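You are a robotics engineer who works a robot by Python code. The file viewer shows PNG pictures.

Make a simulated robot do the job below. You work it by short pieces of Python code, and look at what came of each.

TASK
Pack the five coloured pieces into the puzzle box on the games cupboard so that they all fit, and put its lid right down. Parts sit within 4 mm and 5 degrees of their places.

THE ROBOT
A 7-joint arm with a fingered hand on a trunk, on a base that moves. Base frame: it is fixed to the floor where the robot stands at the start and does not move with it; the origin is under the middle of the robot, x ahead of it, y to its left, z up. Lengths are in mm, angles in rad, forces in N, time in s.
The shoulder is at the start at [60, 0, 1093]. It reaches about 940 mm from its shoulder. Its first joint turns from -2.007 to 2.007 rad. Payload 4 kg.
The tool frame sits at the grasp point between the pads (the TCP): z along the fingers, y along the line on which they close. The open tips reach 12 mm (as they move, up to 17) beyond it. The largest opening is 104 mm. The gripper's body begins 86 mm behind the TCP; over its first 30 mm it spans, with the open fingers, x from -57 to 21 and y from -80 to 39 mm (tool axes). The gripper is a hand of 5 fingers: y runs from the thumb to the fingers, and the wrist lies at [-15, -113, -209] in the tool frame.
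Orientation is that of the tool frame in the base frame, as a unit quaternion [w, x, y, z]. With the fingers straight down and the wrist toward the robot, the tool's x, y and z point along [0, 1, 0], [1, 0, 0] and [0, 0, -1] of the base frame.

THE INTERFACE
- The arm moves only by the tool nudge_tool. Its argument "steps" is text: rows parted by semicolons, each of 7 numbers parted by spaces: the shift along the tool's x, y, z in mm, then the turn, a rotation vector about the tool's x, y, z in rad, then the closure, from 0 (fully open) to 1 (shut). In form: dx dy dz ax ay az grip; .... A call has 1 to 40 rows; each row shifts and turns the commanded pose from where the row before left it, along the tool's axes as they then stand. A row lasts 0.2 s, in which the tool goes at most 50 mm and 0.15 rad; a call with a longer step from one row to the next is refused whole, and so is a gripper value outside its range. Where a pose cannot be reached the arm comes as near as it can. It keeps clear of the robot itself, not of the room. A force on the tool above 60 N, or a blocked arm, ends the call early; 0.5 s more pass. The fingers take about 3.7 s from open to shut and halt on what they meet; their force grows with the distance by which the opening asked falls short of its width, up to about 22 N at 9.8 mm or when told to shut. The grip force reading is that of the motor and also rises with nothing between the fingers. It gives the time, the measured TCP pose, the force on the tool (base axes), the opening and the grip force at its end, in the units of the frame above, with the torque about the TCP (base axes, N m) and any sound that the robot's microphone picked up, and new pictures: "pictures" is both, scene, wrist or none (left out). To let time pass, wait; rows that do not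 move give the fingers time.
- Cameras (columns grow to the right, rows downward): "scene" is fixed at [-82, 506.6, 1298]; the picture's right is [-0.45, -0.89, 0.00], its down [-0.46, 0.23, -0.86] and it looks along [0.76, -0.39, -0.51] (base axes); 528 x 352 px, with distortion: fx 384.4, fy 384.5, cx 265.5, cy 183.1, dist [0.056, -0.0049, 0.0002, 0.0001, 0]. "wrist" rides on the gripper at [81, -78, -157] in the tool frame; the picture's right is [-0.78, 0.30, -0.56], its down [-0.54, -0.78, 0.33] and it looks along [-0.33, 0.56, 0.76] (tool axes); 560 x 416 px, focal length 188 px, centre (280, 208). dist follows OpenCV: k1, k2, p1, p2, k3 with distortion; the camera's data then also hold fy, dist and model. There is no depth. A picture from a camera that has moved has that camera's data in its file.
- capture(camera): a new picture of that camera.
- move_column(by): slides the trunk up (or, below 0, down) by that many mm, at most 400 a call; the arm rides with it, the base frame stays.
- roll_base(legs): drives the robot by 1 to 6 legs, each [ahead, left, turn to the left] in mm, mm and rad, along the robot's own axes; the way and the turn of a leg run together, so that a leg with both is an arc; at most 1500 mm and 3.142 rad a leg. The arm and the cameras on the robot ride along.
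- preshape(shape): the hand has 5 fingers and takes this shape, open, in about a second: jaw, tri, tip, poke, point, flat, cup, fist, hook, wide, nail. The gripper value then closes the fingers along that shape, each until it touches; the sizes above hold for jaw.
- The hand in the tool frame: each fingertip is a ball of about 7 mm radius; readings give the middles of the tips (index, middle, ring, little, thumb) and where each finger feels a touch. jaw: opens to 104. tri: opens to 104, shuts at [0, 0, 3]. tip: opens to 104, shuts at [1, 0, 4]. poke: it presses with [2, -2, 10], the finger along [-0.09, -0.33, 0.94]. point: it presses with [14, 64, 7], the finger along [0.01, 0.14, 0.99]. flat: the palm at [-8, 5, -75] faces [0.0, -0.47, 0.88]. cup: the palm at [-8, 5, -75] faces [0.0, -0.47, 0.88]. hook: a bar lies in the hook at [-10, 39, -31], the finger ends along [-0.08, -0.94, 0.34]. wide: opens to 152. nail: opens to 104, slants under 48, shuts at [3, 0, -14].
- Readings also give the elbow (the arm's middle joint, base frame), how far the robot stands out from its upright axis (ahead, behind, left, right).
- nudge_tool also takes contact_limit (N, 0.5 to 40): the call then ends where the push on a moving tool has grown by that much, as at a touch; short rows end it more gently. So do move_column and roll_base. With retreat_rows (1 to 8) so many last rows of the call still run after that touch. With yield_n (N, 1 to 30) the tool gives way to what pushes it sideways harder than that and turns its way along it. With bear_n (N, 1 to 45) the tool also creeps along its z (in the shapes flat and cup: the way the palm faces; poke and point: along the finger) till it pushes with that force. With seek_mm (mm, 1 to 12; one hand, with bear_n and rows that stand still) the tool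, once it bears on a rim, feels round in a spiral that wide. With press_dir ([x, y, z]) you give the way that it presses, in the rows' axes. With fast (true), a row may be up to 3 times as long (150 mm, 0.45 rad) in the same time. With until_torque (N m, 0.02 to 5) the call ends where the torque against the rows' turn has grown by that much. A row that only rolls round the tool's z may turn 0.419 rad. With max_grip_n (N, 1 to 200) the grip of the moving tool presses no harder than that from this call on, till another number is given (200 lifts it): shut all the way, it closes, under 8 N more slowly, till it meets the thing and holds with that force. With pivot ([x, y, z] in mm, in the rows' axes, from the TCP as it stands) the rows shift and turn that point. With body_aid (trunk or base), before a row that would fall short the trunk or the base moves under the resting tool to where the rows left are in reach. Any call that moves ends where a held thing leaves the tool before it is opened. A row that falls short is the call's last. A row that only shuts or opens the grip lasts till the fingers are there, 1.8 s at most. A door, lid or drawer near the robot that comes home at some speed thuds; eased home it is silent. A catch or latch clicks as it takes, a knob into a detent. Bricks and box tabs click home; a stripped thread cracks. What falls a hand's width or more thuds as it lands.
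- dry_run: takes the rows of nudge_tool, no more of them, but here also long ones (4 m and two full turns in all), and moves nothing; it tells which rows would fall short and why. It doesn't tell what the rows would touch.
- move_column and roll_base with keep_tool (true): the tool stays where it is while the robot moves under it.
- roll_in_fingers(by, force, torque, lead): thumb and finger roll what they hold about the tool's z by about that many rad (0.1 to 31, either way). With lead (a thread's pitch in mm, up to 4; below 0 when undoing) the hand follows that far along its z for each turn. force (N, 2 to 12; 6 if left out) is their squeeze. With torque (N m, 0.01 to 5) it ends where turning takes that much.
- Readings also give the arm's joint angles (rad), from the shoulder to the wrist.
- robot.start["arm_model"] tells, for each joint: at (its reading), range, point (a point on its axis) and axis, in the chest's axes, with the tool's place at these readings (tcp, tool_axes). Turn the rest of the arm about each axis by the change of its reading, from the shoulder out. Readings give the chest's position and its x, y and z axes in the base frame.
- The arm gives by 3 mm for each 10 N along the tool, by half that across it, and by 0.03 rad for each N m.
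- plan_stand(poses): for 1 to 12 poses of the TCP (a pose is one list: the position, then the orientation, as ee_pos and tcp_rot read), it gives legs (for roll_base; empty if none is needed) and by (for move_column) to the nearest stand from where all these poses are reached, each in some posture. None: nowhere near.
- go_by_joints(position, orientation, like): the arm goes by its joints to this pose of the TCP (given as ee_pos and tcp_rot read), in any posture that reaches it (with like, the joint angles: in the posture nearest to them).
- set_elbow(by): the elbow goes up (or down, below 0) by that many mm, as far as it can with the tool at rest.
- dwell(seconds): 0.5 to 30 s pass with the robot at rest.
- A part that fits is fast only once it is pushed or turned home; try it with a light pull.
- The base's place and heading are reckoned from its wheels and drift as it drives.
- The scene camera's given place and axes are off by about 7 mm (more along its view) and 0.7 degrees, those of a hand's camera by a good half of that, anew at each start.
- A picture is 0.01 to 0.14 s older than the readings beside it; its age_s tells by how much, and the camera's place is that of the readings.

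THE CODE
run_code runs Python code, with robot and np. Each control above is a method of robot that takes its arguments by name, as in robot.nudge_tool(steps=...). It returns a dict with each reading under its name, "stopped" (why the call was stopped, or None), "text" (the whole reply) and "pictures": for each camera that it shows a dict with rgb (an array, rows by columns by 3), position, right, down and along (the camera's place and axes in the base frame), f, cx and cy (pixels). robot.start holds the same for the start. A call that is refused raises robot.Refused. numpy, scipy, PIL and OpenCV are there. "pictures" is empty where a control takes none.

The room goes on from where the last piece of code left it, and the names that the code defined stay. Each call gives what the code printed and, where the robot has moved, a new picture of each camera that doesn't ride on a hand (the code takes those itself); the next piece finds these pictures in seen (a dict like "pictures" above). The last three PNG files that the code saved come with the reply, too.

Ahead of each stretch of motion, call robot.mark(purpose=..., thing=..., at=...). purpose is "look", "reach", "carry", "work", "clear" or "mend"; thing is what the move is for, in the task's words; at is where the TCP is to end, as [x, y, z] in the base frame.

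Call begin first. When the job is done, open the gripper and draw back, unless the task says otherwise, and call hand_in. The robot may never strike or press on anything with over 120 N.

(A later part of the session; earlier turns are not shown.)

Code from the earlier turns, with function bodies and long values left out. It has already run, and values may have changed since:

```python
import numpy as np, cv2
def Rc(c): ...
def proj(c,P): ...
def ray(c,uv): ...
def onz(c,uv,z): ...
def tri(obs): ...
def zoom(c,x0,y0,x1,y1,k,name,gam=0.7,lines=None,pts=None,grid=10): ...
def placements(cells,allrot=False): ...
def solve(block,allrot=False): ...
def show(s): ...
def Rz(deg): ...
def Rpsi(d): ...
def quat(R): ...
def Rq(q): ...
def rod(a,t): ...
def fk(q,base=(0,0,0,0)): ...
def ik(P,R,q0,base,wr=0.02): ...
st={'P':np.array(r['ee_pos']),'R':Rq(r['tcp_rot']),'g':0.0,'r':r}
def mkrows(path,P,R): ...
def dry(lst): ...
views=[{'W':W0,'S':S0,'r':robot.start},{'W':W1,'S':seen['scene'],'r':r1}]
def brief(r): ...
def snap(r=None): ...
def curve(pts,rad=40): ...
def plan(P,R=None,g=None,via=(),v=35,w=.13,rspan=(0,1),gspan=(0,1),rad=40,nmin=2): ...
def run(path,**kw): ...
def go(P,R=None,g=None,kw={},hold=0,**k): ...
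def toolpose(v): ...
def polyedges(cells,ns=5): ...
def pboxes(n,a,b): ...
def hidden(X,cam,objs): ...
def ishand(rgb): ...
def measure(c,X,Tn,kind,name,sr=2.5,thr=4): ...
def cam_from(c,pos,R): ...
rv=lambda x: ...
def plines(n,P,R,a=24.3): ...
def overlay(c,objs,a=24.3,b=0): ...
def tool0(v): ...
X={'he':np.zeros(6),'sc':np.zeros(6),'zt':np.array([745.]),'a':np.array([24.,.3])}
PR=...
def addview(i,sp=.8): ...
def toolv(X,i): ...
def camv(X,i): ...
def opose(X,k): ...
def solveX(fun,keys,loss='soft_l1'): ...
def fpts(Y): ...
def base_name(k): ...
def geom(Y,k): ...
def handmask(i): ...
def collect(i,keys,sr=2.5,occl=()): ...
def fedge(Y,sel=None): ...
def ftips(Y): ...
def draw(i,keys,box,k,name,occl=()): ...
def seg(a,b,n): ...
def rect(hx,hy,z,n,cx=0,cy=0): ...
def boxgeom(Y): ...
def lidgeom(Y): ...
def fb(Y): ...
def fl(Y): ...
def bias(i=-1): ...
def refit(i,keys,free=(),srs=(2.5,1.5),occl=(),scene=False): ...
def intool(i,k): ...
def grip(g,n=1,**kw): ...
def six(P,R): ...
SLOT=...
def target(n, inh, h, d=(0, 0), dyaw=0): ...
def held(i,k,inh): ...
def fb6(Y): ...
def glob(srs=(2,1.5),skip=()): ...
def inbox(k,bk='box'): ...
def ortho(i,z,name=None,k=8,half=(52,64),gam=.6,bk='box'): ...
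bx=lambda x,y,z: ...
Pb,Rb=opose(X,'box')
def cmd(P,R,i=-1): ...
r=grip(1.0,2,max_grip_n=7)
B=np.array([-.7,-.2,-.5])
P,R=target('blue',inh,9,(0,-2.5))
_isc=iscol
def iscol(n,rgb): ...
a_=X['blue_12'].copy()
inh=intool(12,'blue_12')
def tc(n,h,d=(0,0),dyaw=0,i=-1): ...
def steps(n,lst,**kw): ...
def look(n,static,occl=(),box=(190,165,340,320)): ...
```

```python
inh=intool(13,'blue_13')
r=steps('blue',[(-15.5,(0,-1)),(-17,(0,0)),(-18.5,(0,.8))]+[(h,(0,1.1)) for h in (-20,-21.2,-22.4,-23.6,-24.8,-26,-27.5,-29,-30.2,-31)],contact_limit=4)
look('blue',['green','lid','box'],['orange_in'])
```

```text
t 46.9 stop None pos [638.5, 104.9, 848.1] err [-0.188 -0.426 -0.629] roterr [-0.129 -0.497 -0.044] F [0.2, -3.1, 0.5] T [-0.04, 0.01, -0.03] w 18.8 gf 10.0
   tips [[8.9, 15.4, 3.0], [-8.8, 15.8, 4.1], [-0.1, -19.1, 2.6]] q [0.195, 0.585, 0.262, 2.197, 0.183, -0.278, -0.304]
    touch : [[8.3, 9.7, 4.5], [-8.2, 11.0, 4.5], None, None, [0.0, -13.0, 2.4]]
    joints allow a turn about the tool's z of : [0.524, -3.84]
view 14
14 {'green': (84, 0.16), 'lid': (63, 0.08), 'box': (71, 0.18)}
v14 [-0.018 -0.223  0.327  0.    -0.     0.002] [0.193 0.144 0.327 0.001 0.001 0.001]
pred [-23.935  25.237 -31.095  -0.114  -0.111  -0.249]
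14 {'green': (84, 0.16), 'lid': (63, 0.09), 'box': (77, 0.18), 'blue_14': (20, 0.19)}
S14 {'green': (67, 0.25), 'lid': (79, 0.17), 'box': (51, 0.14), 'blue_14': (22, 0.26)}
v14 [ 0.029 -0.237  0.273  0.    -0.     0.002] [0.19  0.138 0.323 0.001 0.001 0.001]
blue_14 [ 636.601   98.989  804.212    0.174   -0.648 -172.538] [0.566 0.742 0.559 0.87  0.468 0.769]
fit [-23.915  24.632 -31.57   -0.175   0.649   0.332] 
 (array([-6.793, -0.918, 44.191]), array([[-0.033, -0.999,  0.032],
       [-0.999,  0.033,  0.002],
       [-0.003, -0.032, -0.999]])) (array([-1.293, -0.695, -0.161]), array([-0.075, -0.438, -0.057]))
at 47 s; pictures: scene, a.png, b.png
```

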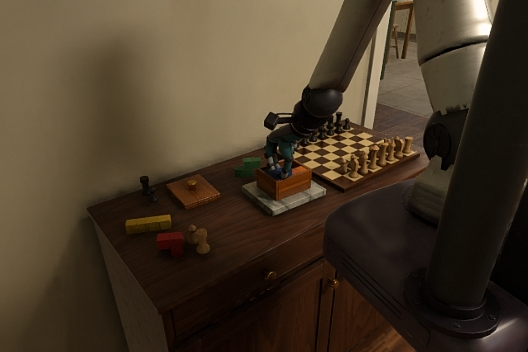

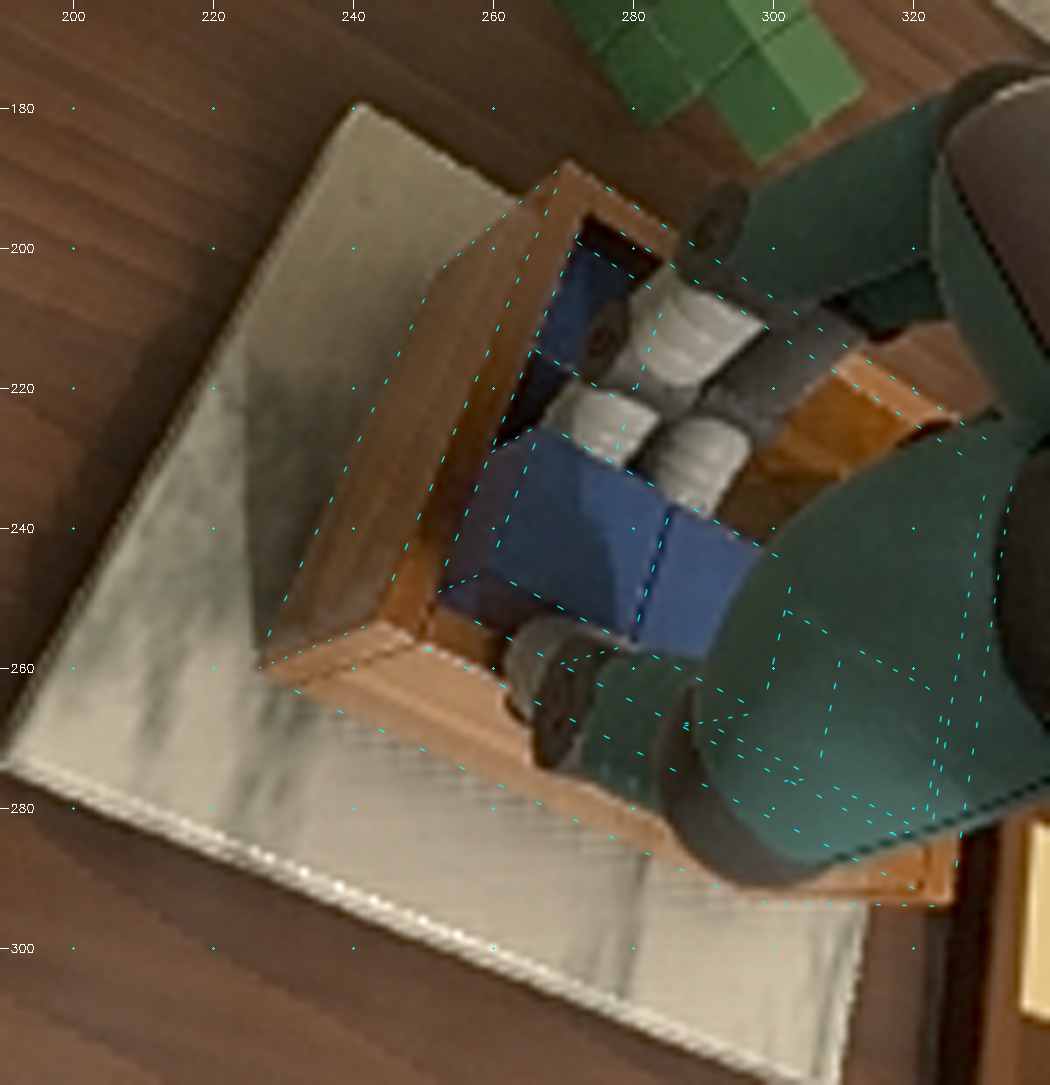

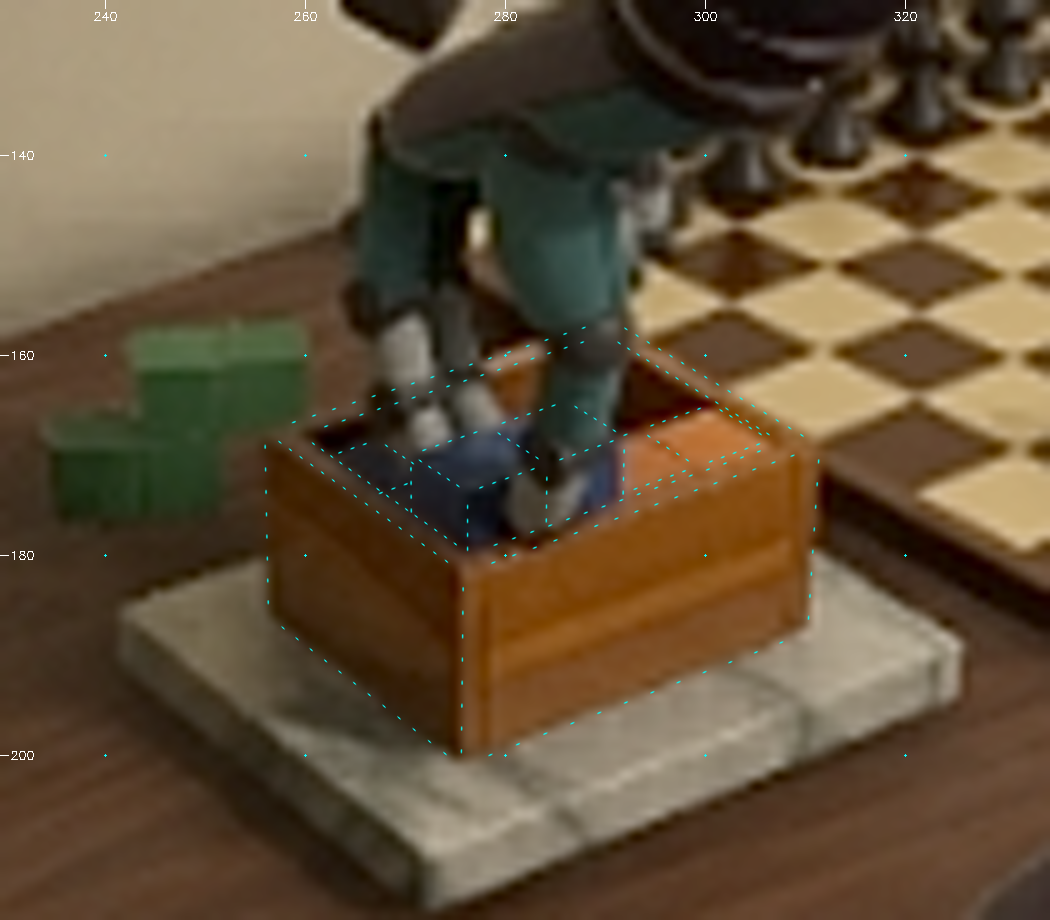

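```python
robot.mark(purpose='clear',thing='blue piece',at=(st['P']+[0,0,20]).round(1).tolist())
Pn=st['P']+Rb@[0,-.5,0]
run([(Pn,st['R'],g) for g in (.8,.76,.72)])
def seated(n,static,occl,box=(190,165,340,320)):
    v=snap(); i=len(views)-1; addview(i); k=n+'_in'
    X[k]=six(bx(*SLOT[n][0],-47.6+(24 if n=='yellow' else 0)),Rb@Rz(SLOT[n][1])); PR[k]=(X[k].copy(),np.array([2,2,2,1,1,2]))
    refit(i,static+[k],free=[k],scene=True,occl=occl,srs=(3,2,1.5)); print(inbox(k))
    draw(i,[k,'box',*occl],box,7,'a.png');draw('S%d'%i,[k,'box',*occl],(230,125,335,217),10,'b.png')
seated('blue',['green','lid','box'],['orange_in'])
```

```text
t 48.5 stop None pos [638.1, 105.4, 848.9] err [-0.65   0.57   0.171] roterr [-0.127 -0.498  0.041] F [-0.7, -0.1, -0.4] T [0.0, -0.01, 0.03] w 29.5 gf 0.0
   tips [[8.6, 21.5, 4.6], [-8.4, 21.8, 4.0], [-1.1, -22.9, 2.9]] q [0.201, 0.585, 0.264, 2.194, 0.182, -0.274, -0.304]
    mean force : [0.24, 0.23, -0.01]
    joints allow a turn about the tool's z of : [0.524, -3.84]
view 15
15 {'green': (82, 0.24), 'lid': (62, 0.07), 'box': (76, 0.19), 'blue_in': (26, 0.26)}
S15 {'green': (67, 0.3), 'lid': (80, 0.17), 'box': (52, 0.14), 'blue_in': (15, 0.22)}
v15 [ 1.081 -0.222 -0.983 -0.001  0.     0.001] [0.179 0.137 0.323 0.001 0.001 0.001]
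blue_in [ 636.555   98.747  787.73     0.537    0.295 -171.588] [0.653 0.727 0.704 0.745 0.586 0.692]
[-23.991  24.396 -48.052  -0.538  -0.295   1.281]
at 49 s; pictures: scene, a.png, b.png
```

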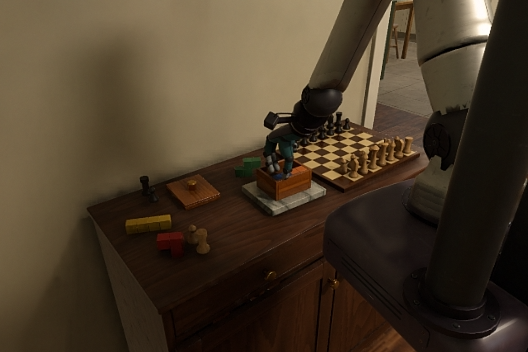

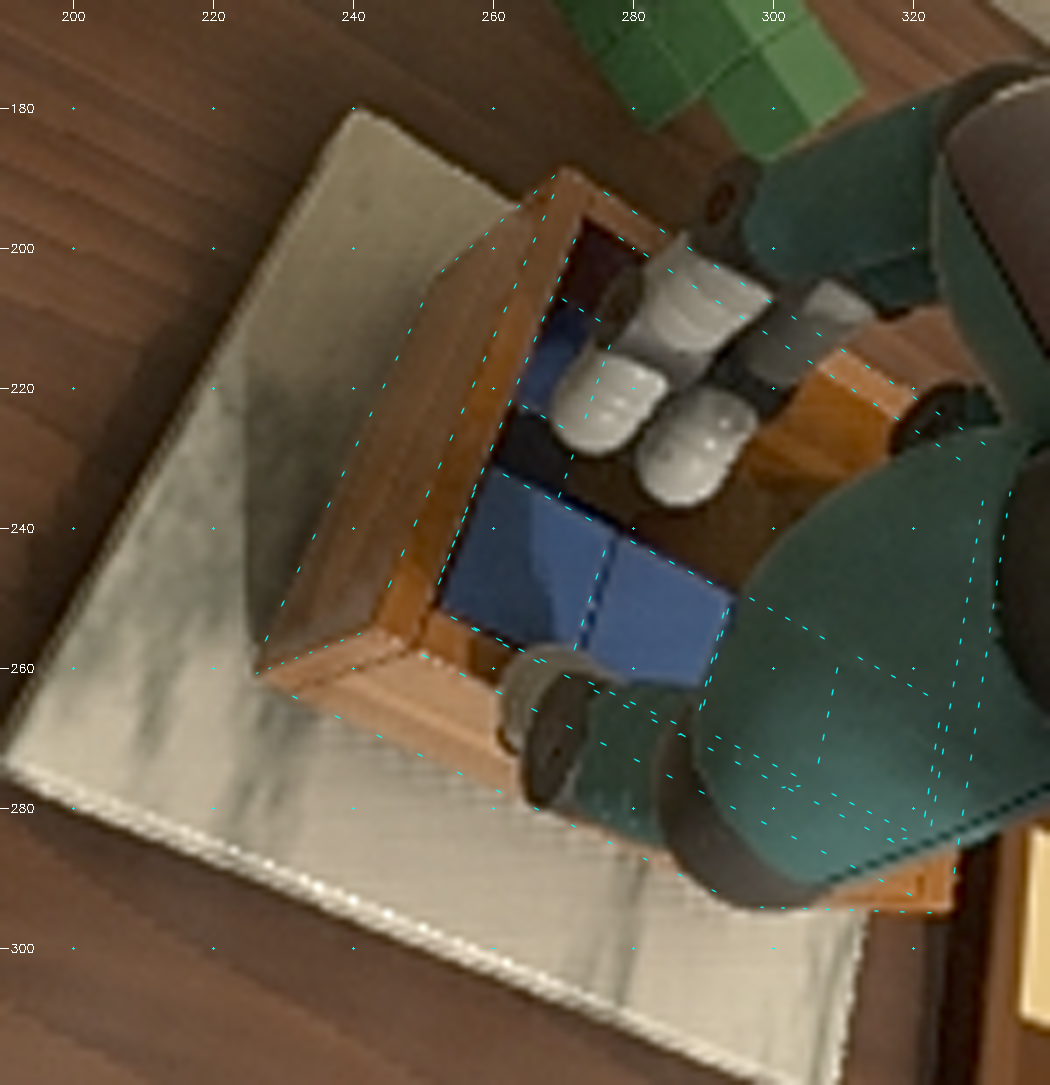

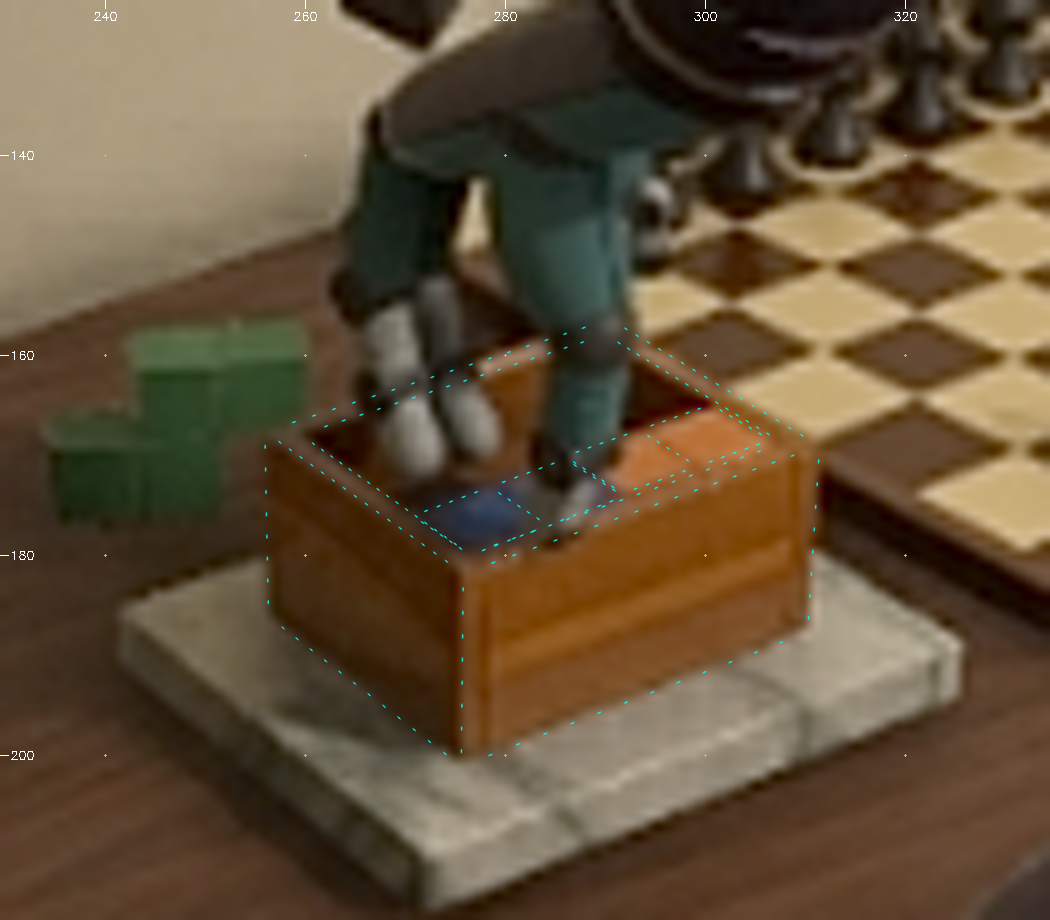

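```python
X['blue_in']=six(bx(-24,24.4,-47.8),Rb@Rz(180.3))
P,R=opose(X,'green'); G=P+R@[.5,4.5,48-6+3.4]; psi=X['green'][2]; print(G,psi)
print(dry([(st['P']+[0,0,20],st['R']),(G+[0,0,55],psi),(G,psi),(G+[0,0,85],psi),([730,100,892],-95),(bx(0,20,55),-173),(bx(0,20,12),-173),(bx(0,20,35),-173),([620,250,870],-95),([565,400,850],-19),([565,400,806],-19)]))
q=np.array(st['r']['joint angles']);base=(134,60,0,0)
for P_,a in [(G,psi),([760,100,892],-60),([730,100,892],-95),([700,100,892],-135),(bx(0,20,55),-173),(bx(0,20,12),-173)]:
    q,e=ik(np.array(P_),Rpsi(a),q,base);print(q,e,fk(q,base)[2][[3,5]].round().tolist())
print('wall',[onz(camv(X,6),u,761) for u in [(130,40),(280,150)]])
```

```text
[799.284 108.612 806.318] -18.844973882727473
every row is in reach
fingertips at the last pose, as now bent (base frame): [[587.0, 402.0, 802.0], [583.0, 386.0, 802.0], [549.0, 379.0, 862.0], [545.0, 368.0, 869.0], [542.0, 407.0, 803.0]]
[ 0.187  1.025  0.477  1.537  1.446 -0.565 -1.361] 0.15803283385098885 [[489.0, 5.0, 1275.0], [687.0, 131.0, 1015.0]]
[ 0.098  0.879  0.536  1.499  1.882 -1.1   -1.08 ] 0.017710515234772774 [[463.0, 34.0, 1316.0], [690.0, 191.0, 1101.0]]
[ 0.018  0.956  0.502  1.324  2.152 -1.437 -0.723] 0.015620474716104374 [[481.0, 55.0, 1295.0], [725.0, 214.0, 1101.0]]
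[ 0.026  1.039  0.473  1.139  2.485 -1.684 -0.279] 0.015336719576963394 [[496.0, 53.0, 1271.0], [770.0, 191.0, 1101.0]]
[ 0.13   1.013  0.445  1.185  2.841 -1.668  0.199] 0.011979178461063337 [[489.0, 22.0, 1279.0], [772.0, 126.0, 1100.0]]
[ 0.121  1.088  0.43   1.179  2.822 -1.599  0.2  ] 0.0012716390243090346 [[503.0, 23.0, 1256.0], [772.0, 126.0, 1057.0]]
wall [array([843.755, 404.316, 761.   ]), array([911.314,  96.726, 761.   ])]
at 49 s; pictures: scene
```

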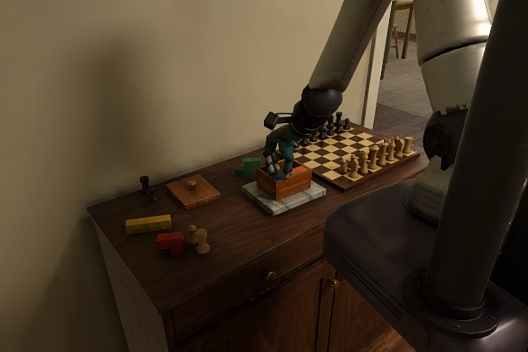

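```python
B=np.array([-.9,-.4,-.4])
robot.mark(purpose='reach',thing='green piece',at=G.round(1).tolist())
go(G-B+[0,0,24],rv(np.radians([0,.3,0]))@Rpsi(psi),.62,via=[st['P']+[0,0,20],G-B+[0,0,62]],v=28,w=.12,rspan=(.08,.9),gspan=(.05,.8),rad=30)
v=snap(); i=len(views)-1; refit(i,['green','lid','box','blue_in','orange_in'],srs=(4,2.5,1.5)); print(bias(i),intool(i,'green'))
draw(i,['green','lid','box','blue_in','orange_in'],(60,100,400,416),4,'a.png'); ortho(i,0,'b.png',10)
print(dry([(G,psi),(G+[0,0,85],psi),([730,100,892],-95),(bx(0,20,55),-173),(bx(0,20,12),-173),(bx(0,20,12),-178)]))
```

```text
t 51.0 stop None pos [798.6, 110.2, 831.6] err [-1.584  1.188  0.882] roterr [ 0.253 -0.26   0.133] F [0.2, 0.4, 0.6] T [-0.02, 0.0, -0.03] w 39.2 gf 0.0
   tips [[9.0, 26.8, 3.8], [-9.6, 26.6, 4.4], [0.4, -27.3, 2.9]] q [-0.532, 0.939, -0.55, 1.625, 0.66, 0.108, 0.007]
    joints allow a turn about the tool's z of : [2.094, -2.618]
view 16
16 {'green': (96, 0.16), 'lid': (42, 0.24), 'box': (94, 0.17), 'orange_in': (11, 0.9)}
v16 [ 0.489 -0.3    0.327 -0.     0.003 -0.003] [0.064 0.1   0.125 0.001 0.001 0.001]
(array([-0.881,  1.047,  1.164]), array([ 0.199, -0.205,  0.043])) (array([-6.071,  0.136, 70.948]), array([[-0.001,  1.   ,  0.003],
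       [ 1.   ,  0.001, -0.003],
       [-0.003,  0.003, -1.   ]]))
every row is in reach
fingertips at the last pose, as now bent (base frame): [[633.0, 88.0, 843.0], [633.0, 106.0, 843.0], [666.0, 123.0, 903.0], [667.0, 134.0, 910.0], [687.0, 99.0, 845.0]]
at 51 s; pictures: scene, a.png, b.png
```

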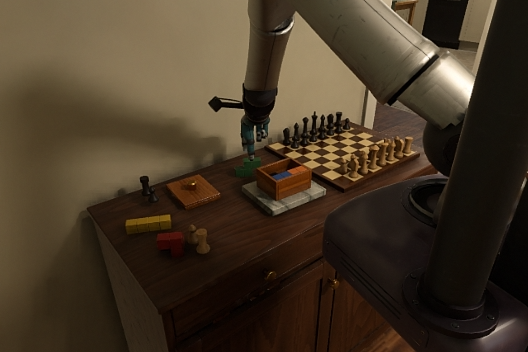

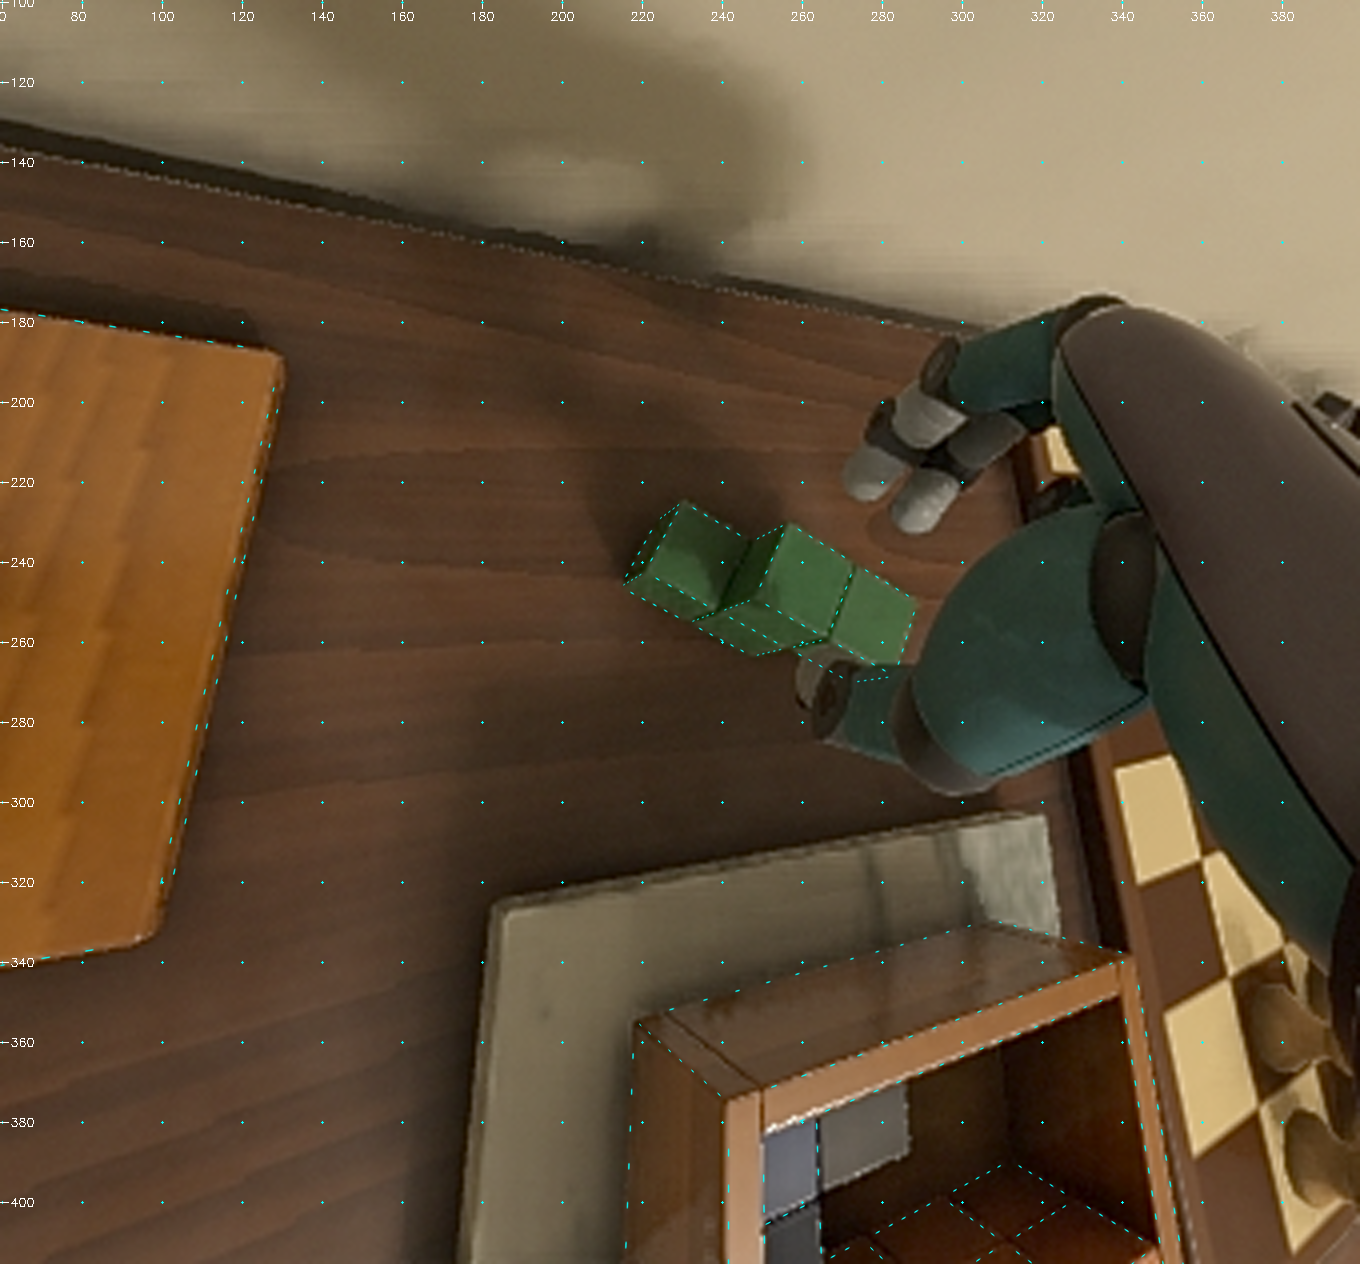

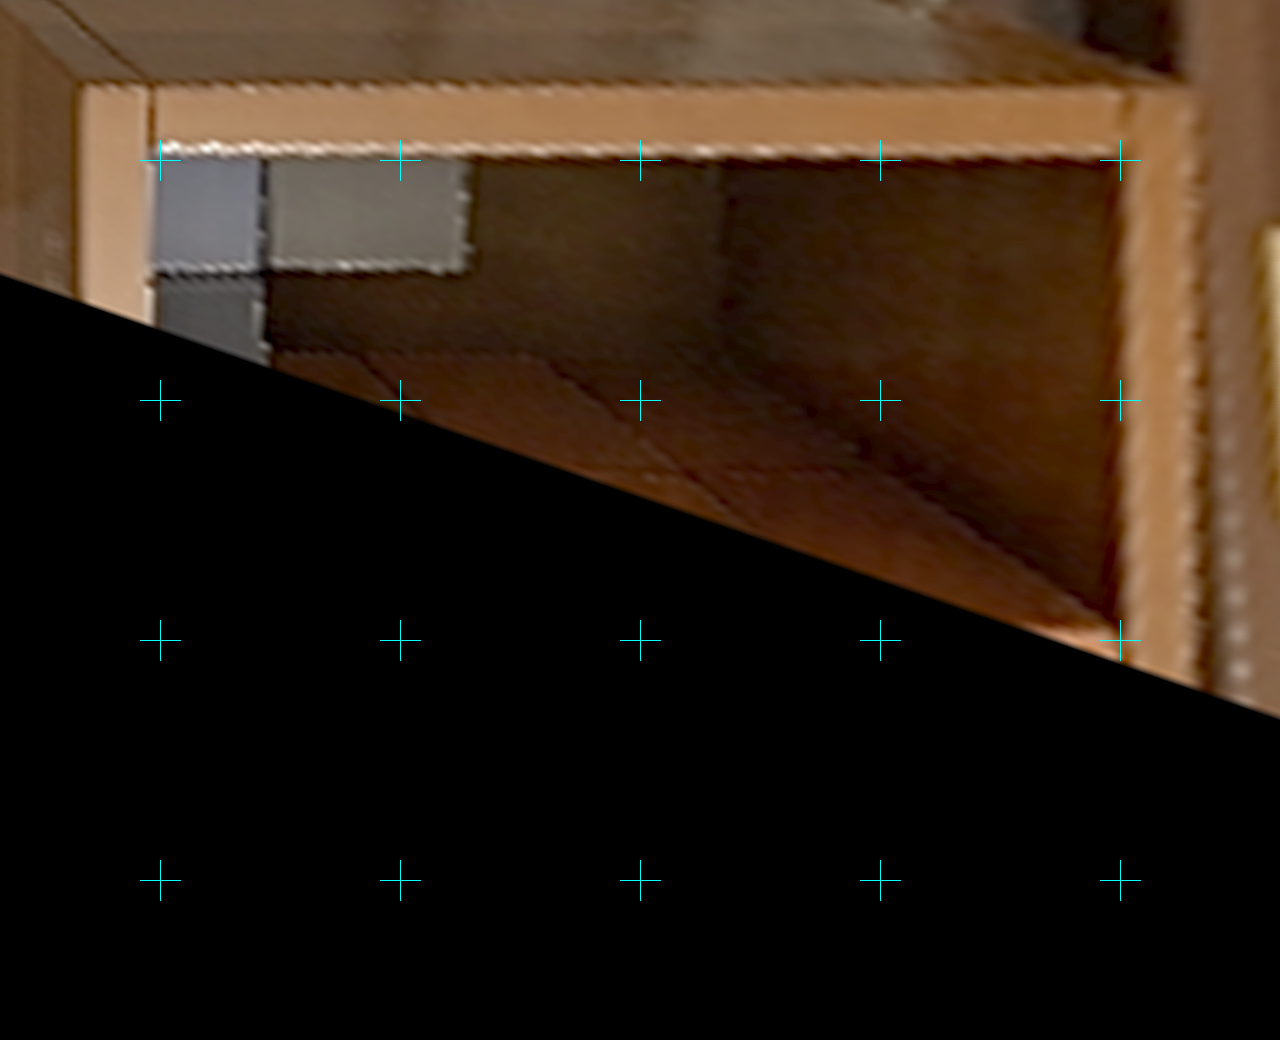

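```python
refit(16,['green','lid','box'],free=['green'],srs=(1.5,))
P,R=opose(X,'green'); G=P+R@[.6,5,48-6+3.4]
Pc,Rc_=cmd(G,Rpsi(X['green'][2]))
go(Pc+[0,0,.7],Rc_,.67,v=7)
v=snap(); refit(17,['green','box','lid'],srs=(3,2,1.5)); print(bias(17),intool(17,'green'))
inh=intool(17,'green')
assert abs(inh[0][1]+.6)<1.3 and 43.5<inh[0][2]<46.3
r=grip(1.0,2,max_grip_n=7)
```

```text
16 {'orange_in': (11, 0.93), 'green': (96, 0.13), 'lid': (42, 0.18), 'box': (94, 0.16)}
v16 [ 0.503 -0.338  0.453 -0.001  0.002 -0.003] [0.069 0.12  0.15  0.001 0.001 0.001]
green [797.425 104.27  -19.249] [0.157 0.147 0.302]
t 52.7 stop None pos [799.6, 108.4, 807.1] err [-0.907  0.616  1.373] roterr [ 0.287 -0.198  0.175] F [0.3, -0.2, 0.0] T [0.0, 0.05, -0.01] w 35.0 gf 0.1
   tips [[8.3, 25.5, 4.6], [-8.9, 23.1, 4.1], [-0.1, -25.2, 2.4]] q [-0.51, 0.99, -0.515, 1.607, 0.667, 0.068, 0.016]
    joints allow a turn about the tool's z of : [2.094, -2.618]
view 17
17 {'green': (81, 0.17), 'box': (81, 0.22), 'lid': (44, 0.23)}
v17 [ 0.041  0.425  0.162 -0.     0.001 -0.001] [0.049 0.079 0.109 0.001 0.001 0.001]
(array([-0.58 ,  1.447,  1.578]), array([ 0.382, -0.203,  0.082])) (array([-5.636, -0.631, 46.374]), array([[-0.001,  1.   ,  0.003],
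       [ 1.   ,  0.001, -0.002],
       [-0.002,  0.003, -1.   ]]))
Traceback (most recent call last):
  File "code36", line 8, in <module>
    assert abs(inh[0][1]+.6)<1.3 and 43.5<inh[0][2]<46.3
           ^^^^^^^^^^^^^^^^^^^^^^^^^^^^^^^^^^^^^^^^^^^^^
AssertionError
at 53 s; pictures: scene
```

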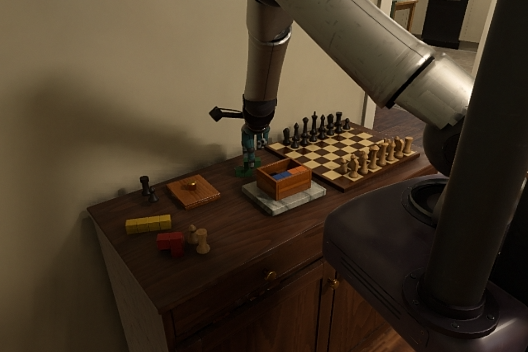

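```python
Pn=st['P']+[0,0,-1.4]
r=run([(Pn,st['R'],.72),(Pn,st['R'],1.0),(Pn,st['R'],1.0)],max_grip_n=7)
assert 15<r['grip_width']<26
inh=(inh[0]+[0,0,-1.4],inh[1]); B=np.array([0,0,0])
P,R=target('green',inh,9,(3,-2.5)); print(P)
robot.mark(purpose='carry',thing='green piece',at=target('green',inh,-32)[0].round(1).tolist())
path=plan(P-B,R,via=[st['P']+[0,0,95]],v=20,w=.14,rspan=(.1,1),rad=30)
d=robot.dry_run(steps=mkrows(path,st['P'],st['R']))['text'];print(d)
assert d.startswith('every row')
run(path,max_grip_n=10)
i,k=look('green',['box','orange_in','blue_in','red','yellow'],['orange_in','blue_in'],box=(190,160,350,330))
```

```text
t 54.6 stop None pos [799.8, 109.3, 805.7] err [-0.707  1.516  1.373] roterr [ 0.287 -0.199  0.082] F [0.4, 0.0, -0.5] T [0.02, 0.0, 0.0] w 19.9 gf 7.0
   tips [[8.2, 16.0, 3.3], [-9.3, 16.2, 3.5], [-0.1, -18.2, 3.8]] q [-0.506, 0.993, -0.511, 1.606, 0.667, 0.065, 0.014]
    mean force : [-0.14, 0.23, 0.16]
    touch : [[8.8, 11.0, 2.2], [-9.2, 10.4, 4.0], None, None, [0.2, -13.2, 3.0]]
    joints allow a turn about the tool's z of : [2.094, -2.618]
[663.663  93.661 889.77 ]
every row is in reach
fingertips at the last pose, as now bent (base frame): [[648.0, 84.0, 886.0], [646.0, 101.0, 885.0], [666.0, 120.0, 951.0], [666.0, 131.0, 956.0], [681.0, 96.0, 886.0]]
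t 60.0 stop None pos [663.4, 93.6, 889.0] err [-0.263 -0.061 -0.77 ] roterr [ 0.161 -0.184 -0.105] F [0.1, 1.2, -1.0] T [-0.02, 0.04, -0.01] w 18.6 gf 9.9
   tips [[9.3, 16.6, 4.8], [-8.3, 15.2, 4.4], [-0.1, -18.2, 3.8]] q [-0.696, 1.29, -1.216, 1.272, 0.836, 1.848, 2.534]
    touch : [[9.5, 11.5, 3.9], [-10.0, 10.3, 3.7], None, None, [-0.7, -13.0, 2.9]]
    joints allow a turn about the tool's z of : [0.524, -6.283]
view 18
18 {'box': (99, 0.22), 'orange_in': (36, 0.36), 'blue_in': (21, 0.81), 'yellow': (82, 0.14)}
v18 [ 0.761  0.489  0.368 -0.002 -0.     0.   ] [0.159 0.14  0.318 0.001 0.002 0.001]
pred [ 4.114 20.995  9.006 -0.024 -0.311 -0.068]
18 {'box': (99, 0.2), 'orange_in': (36, 0.37), 'blue_in': (20, 0.8), 'yellow': (80, 0.15), 'green_18': (64, 0.17)}
S18 {'box': (52, 0.15), 'orange_in': (32, 0.17), 'blue_in': (30, 0.27), 'red': (50, 0.24), 'yellow': (88, 0.13), 'green_18': (85, 0.14)}
v18 [ 0.756  0.492  0.256 -0.002 -0.    -0.   ] [0.153 0.131 0.293 0.001 0.002 0.001]
green_18 [ 665.641   98.69   845.709   -0.415    1.053 -174.984] [0.252 0.215 0.201 0.31  0.366 0.339]
fit [ 4.863 20.73   9.927  0.414 -1.052 -2.114] 
 (array([-5.339, -1.395, 43.95 ]), array([[-0.036,  0.999,  0.009],
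       [ 0.999,  0.036,  0.011],
       [ 0.011,  0.01 , -1.   ]])) (array([ 0.912, -0.371, -0.109]), array([ 0.047, -0.303, -0.079]))
at 60 s; pictures: scene, a.png, b.png
```

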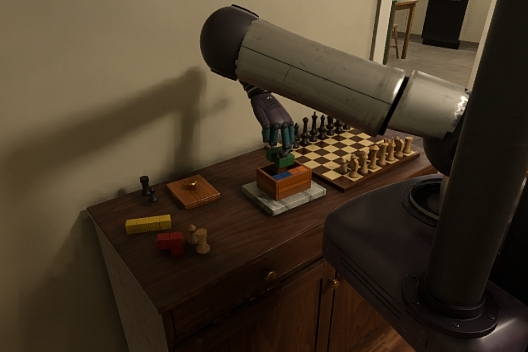

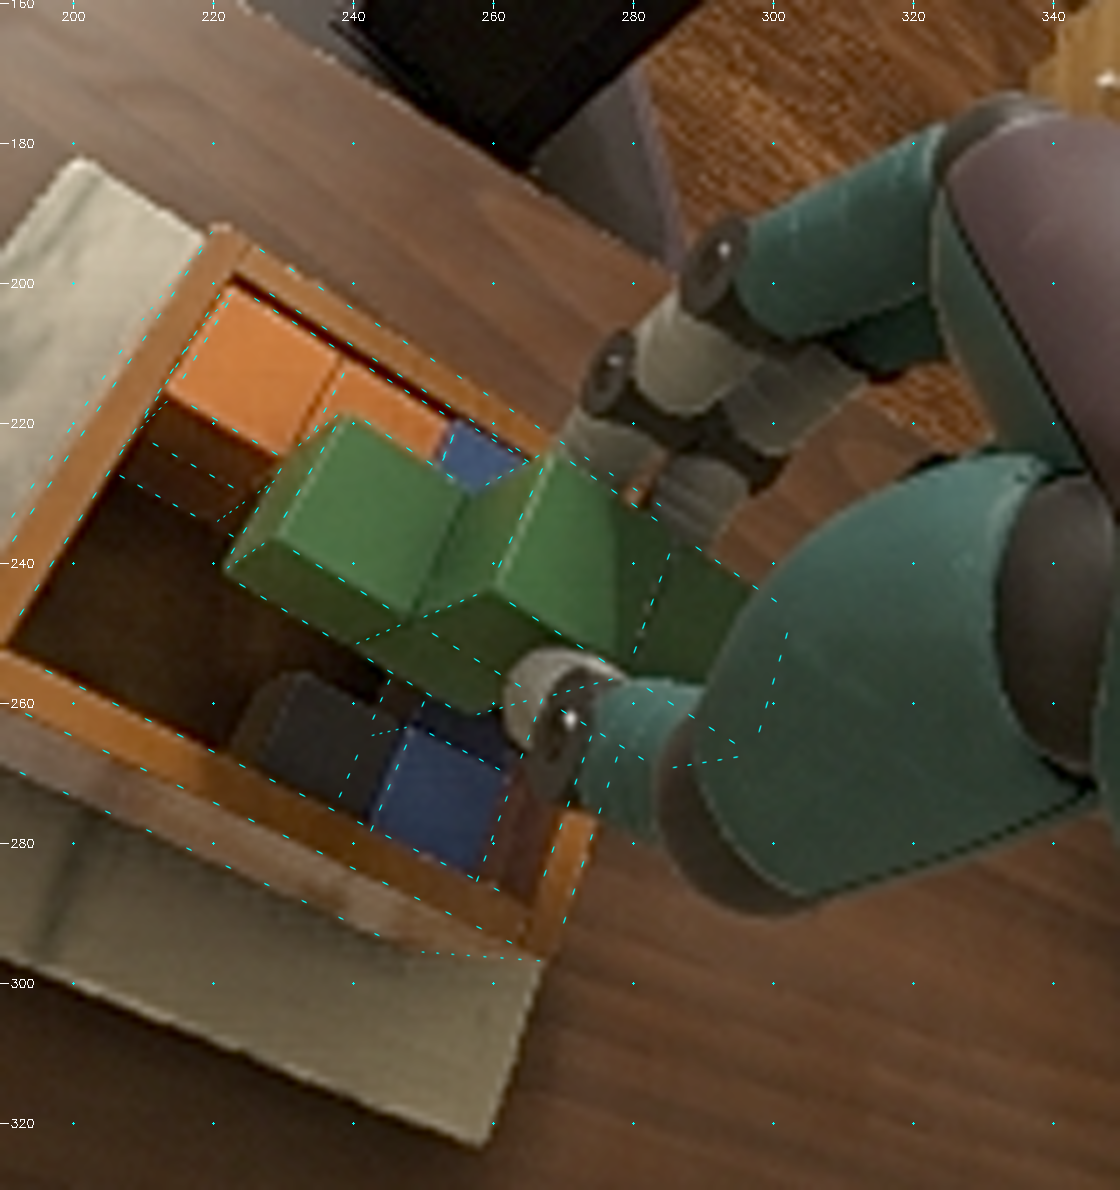

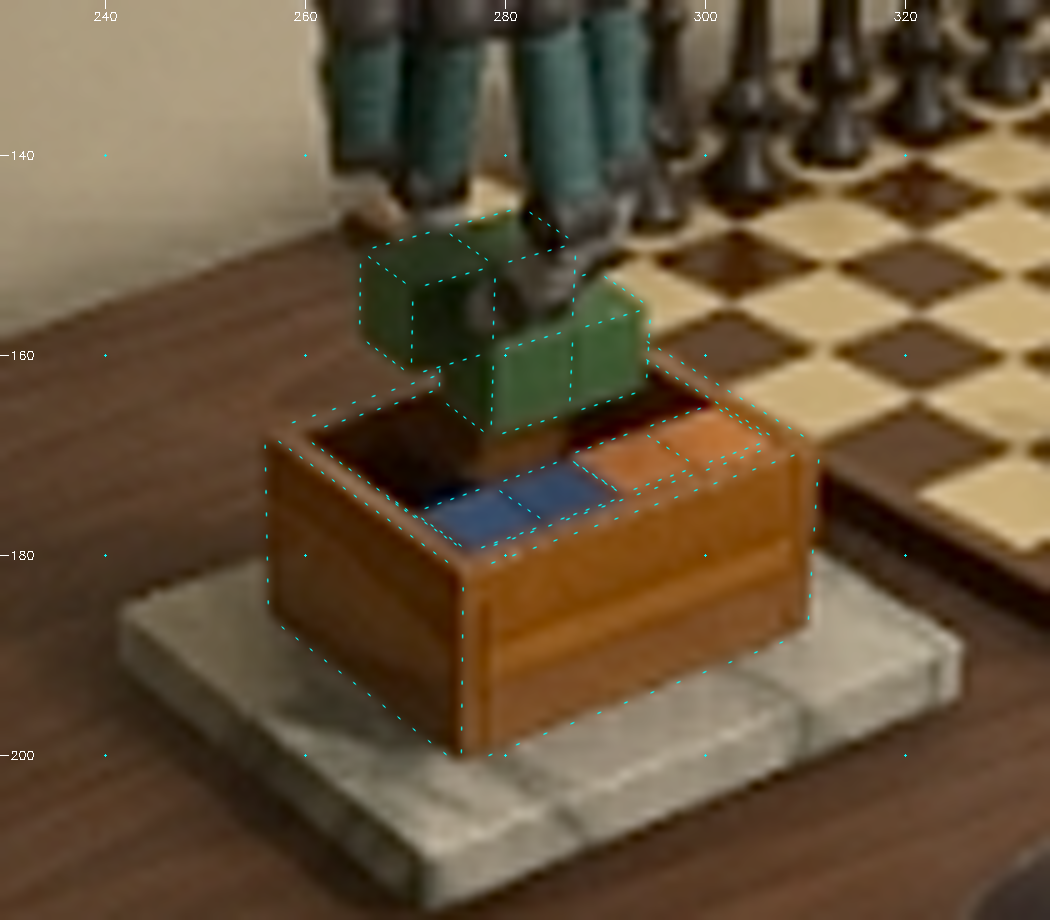

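```python
inh=intool(18,'green_18')
r=steps('green',[(8,(4.3,-2.5)),(5,(3.8,-1.5)),(1,(3.5,-1)),(-3,(3.5,-1)),(-8,(3.5,-1)),(-13,(3.5,-1)),(-17,(3.2,-1)),(-19,(2.2,-1)),(-19.5,(1.3,-1)),(-19.5,(.5,-1)),(-19.5,(-.3,-1)),(-19.5,(-1.1,-1))],contact_limit=4)
i,k=look('green',['box','red','yellow'],['orange_in','blue_in'],box=(190,160,350,330))
ortho(i,0,'c.png',9)
```

```text
t 62.9 stop None pos [657.8, 97.0, 859.6] err [-0.626  1.446 -0.801] roterr [ 0.054 -0.33  -0.104] F [1.7, 0.2, 0.3] T [0.02, -0.02, 0.0] w 18.6 gf 9.9
   tips [[9.3, 16.6, 4.8], [-8.3, 15.2, 4.4], [-0.1, -18.2, 3.8]] q [-0.707, 1.332, -1.183, 1.279, 0.838, 1.801, 2.525]
    touch : [[9.0, 11.0, 4.7], [-10.0, 9.8, 3.7], None, None, [0.1, -13.5, 2.9]]
    joints allow a turn about the tool's z of : [0.524, -6.283]
view 19
19 {'box': (95, 0.2), 'yellow': (62, 0.13)}
v19 [ 1.016 -0.784  0.542  0.001  0.001 -0.   ] [0.121 0.119 0.319 0.001 0.002 0.001]
pred [ -1.279  22.757 -19.786  -0.135  -0.014  -0.044]
19 {'box': (95, 0.19), 'yellow': (56, 0.09), 'green_19': (43, 0.17)}
S19 {'box': (52, 0.15), 'red': (51, 0.23), 'yellow': (89, 0.12), 'green_19': (54, 0.13)}
v19 [ 1.032 -0.763  0.581  0.001  0.001 -0.   ] [0.117 0.114 0.304 0.001 0.002 0.001]
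green_19 [ 659.998   99.865  816.32     0.506    0.704 -172.687] [0.355 0.336 0.231 0.436 0.454 0.396]
fit [ -0.59   22.597 -19.463  -0.507  -0.704   0.182] 
 (array([-5.134, -2.065, 43.659]), array([[-0.032,  0.999,  0.002],
       [ 0.999,  0.032,  0.023],
       [ 0.023,  0.003, -1.   ]])) (array([ 0.754, -0.51 , -0.345]), array([-0.089, -0.322, -0.119]))
at 63 s; pictures: scene, a.png, b.png, c.png
```

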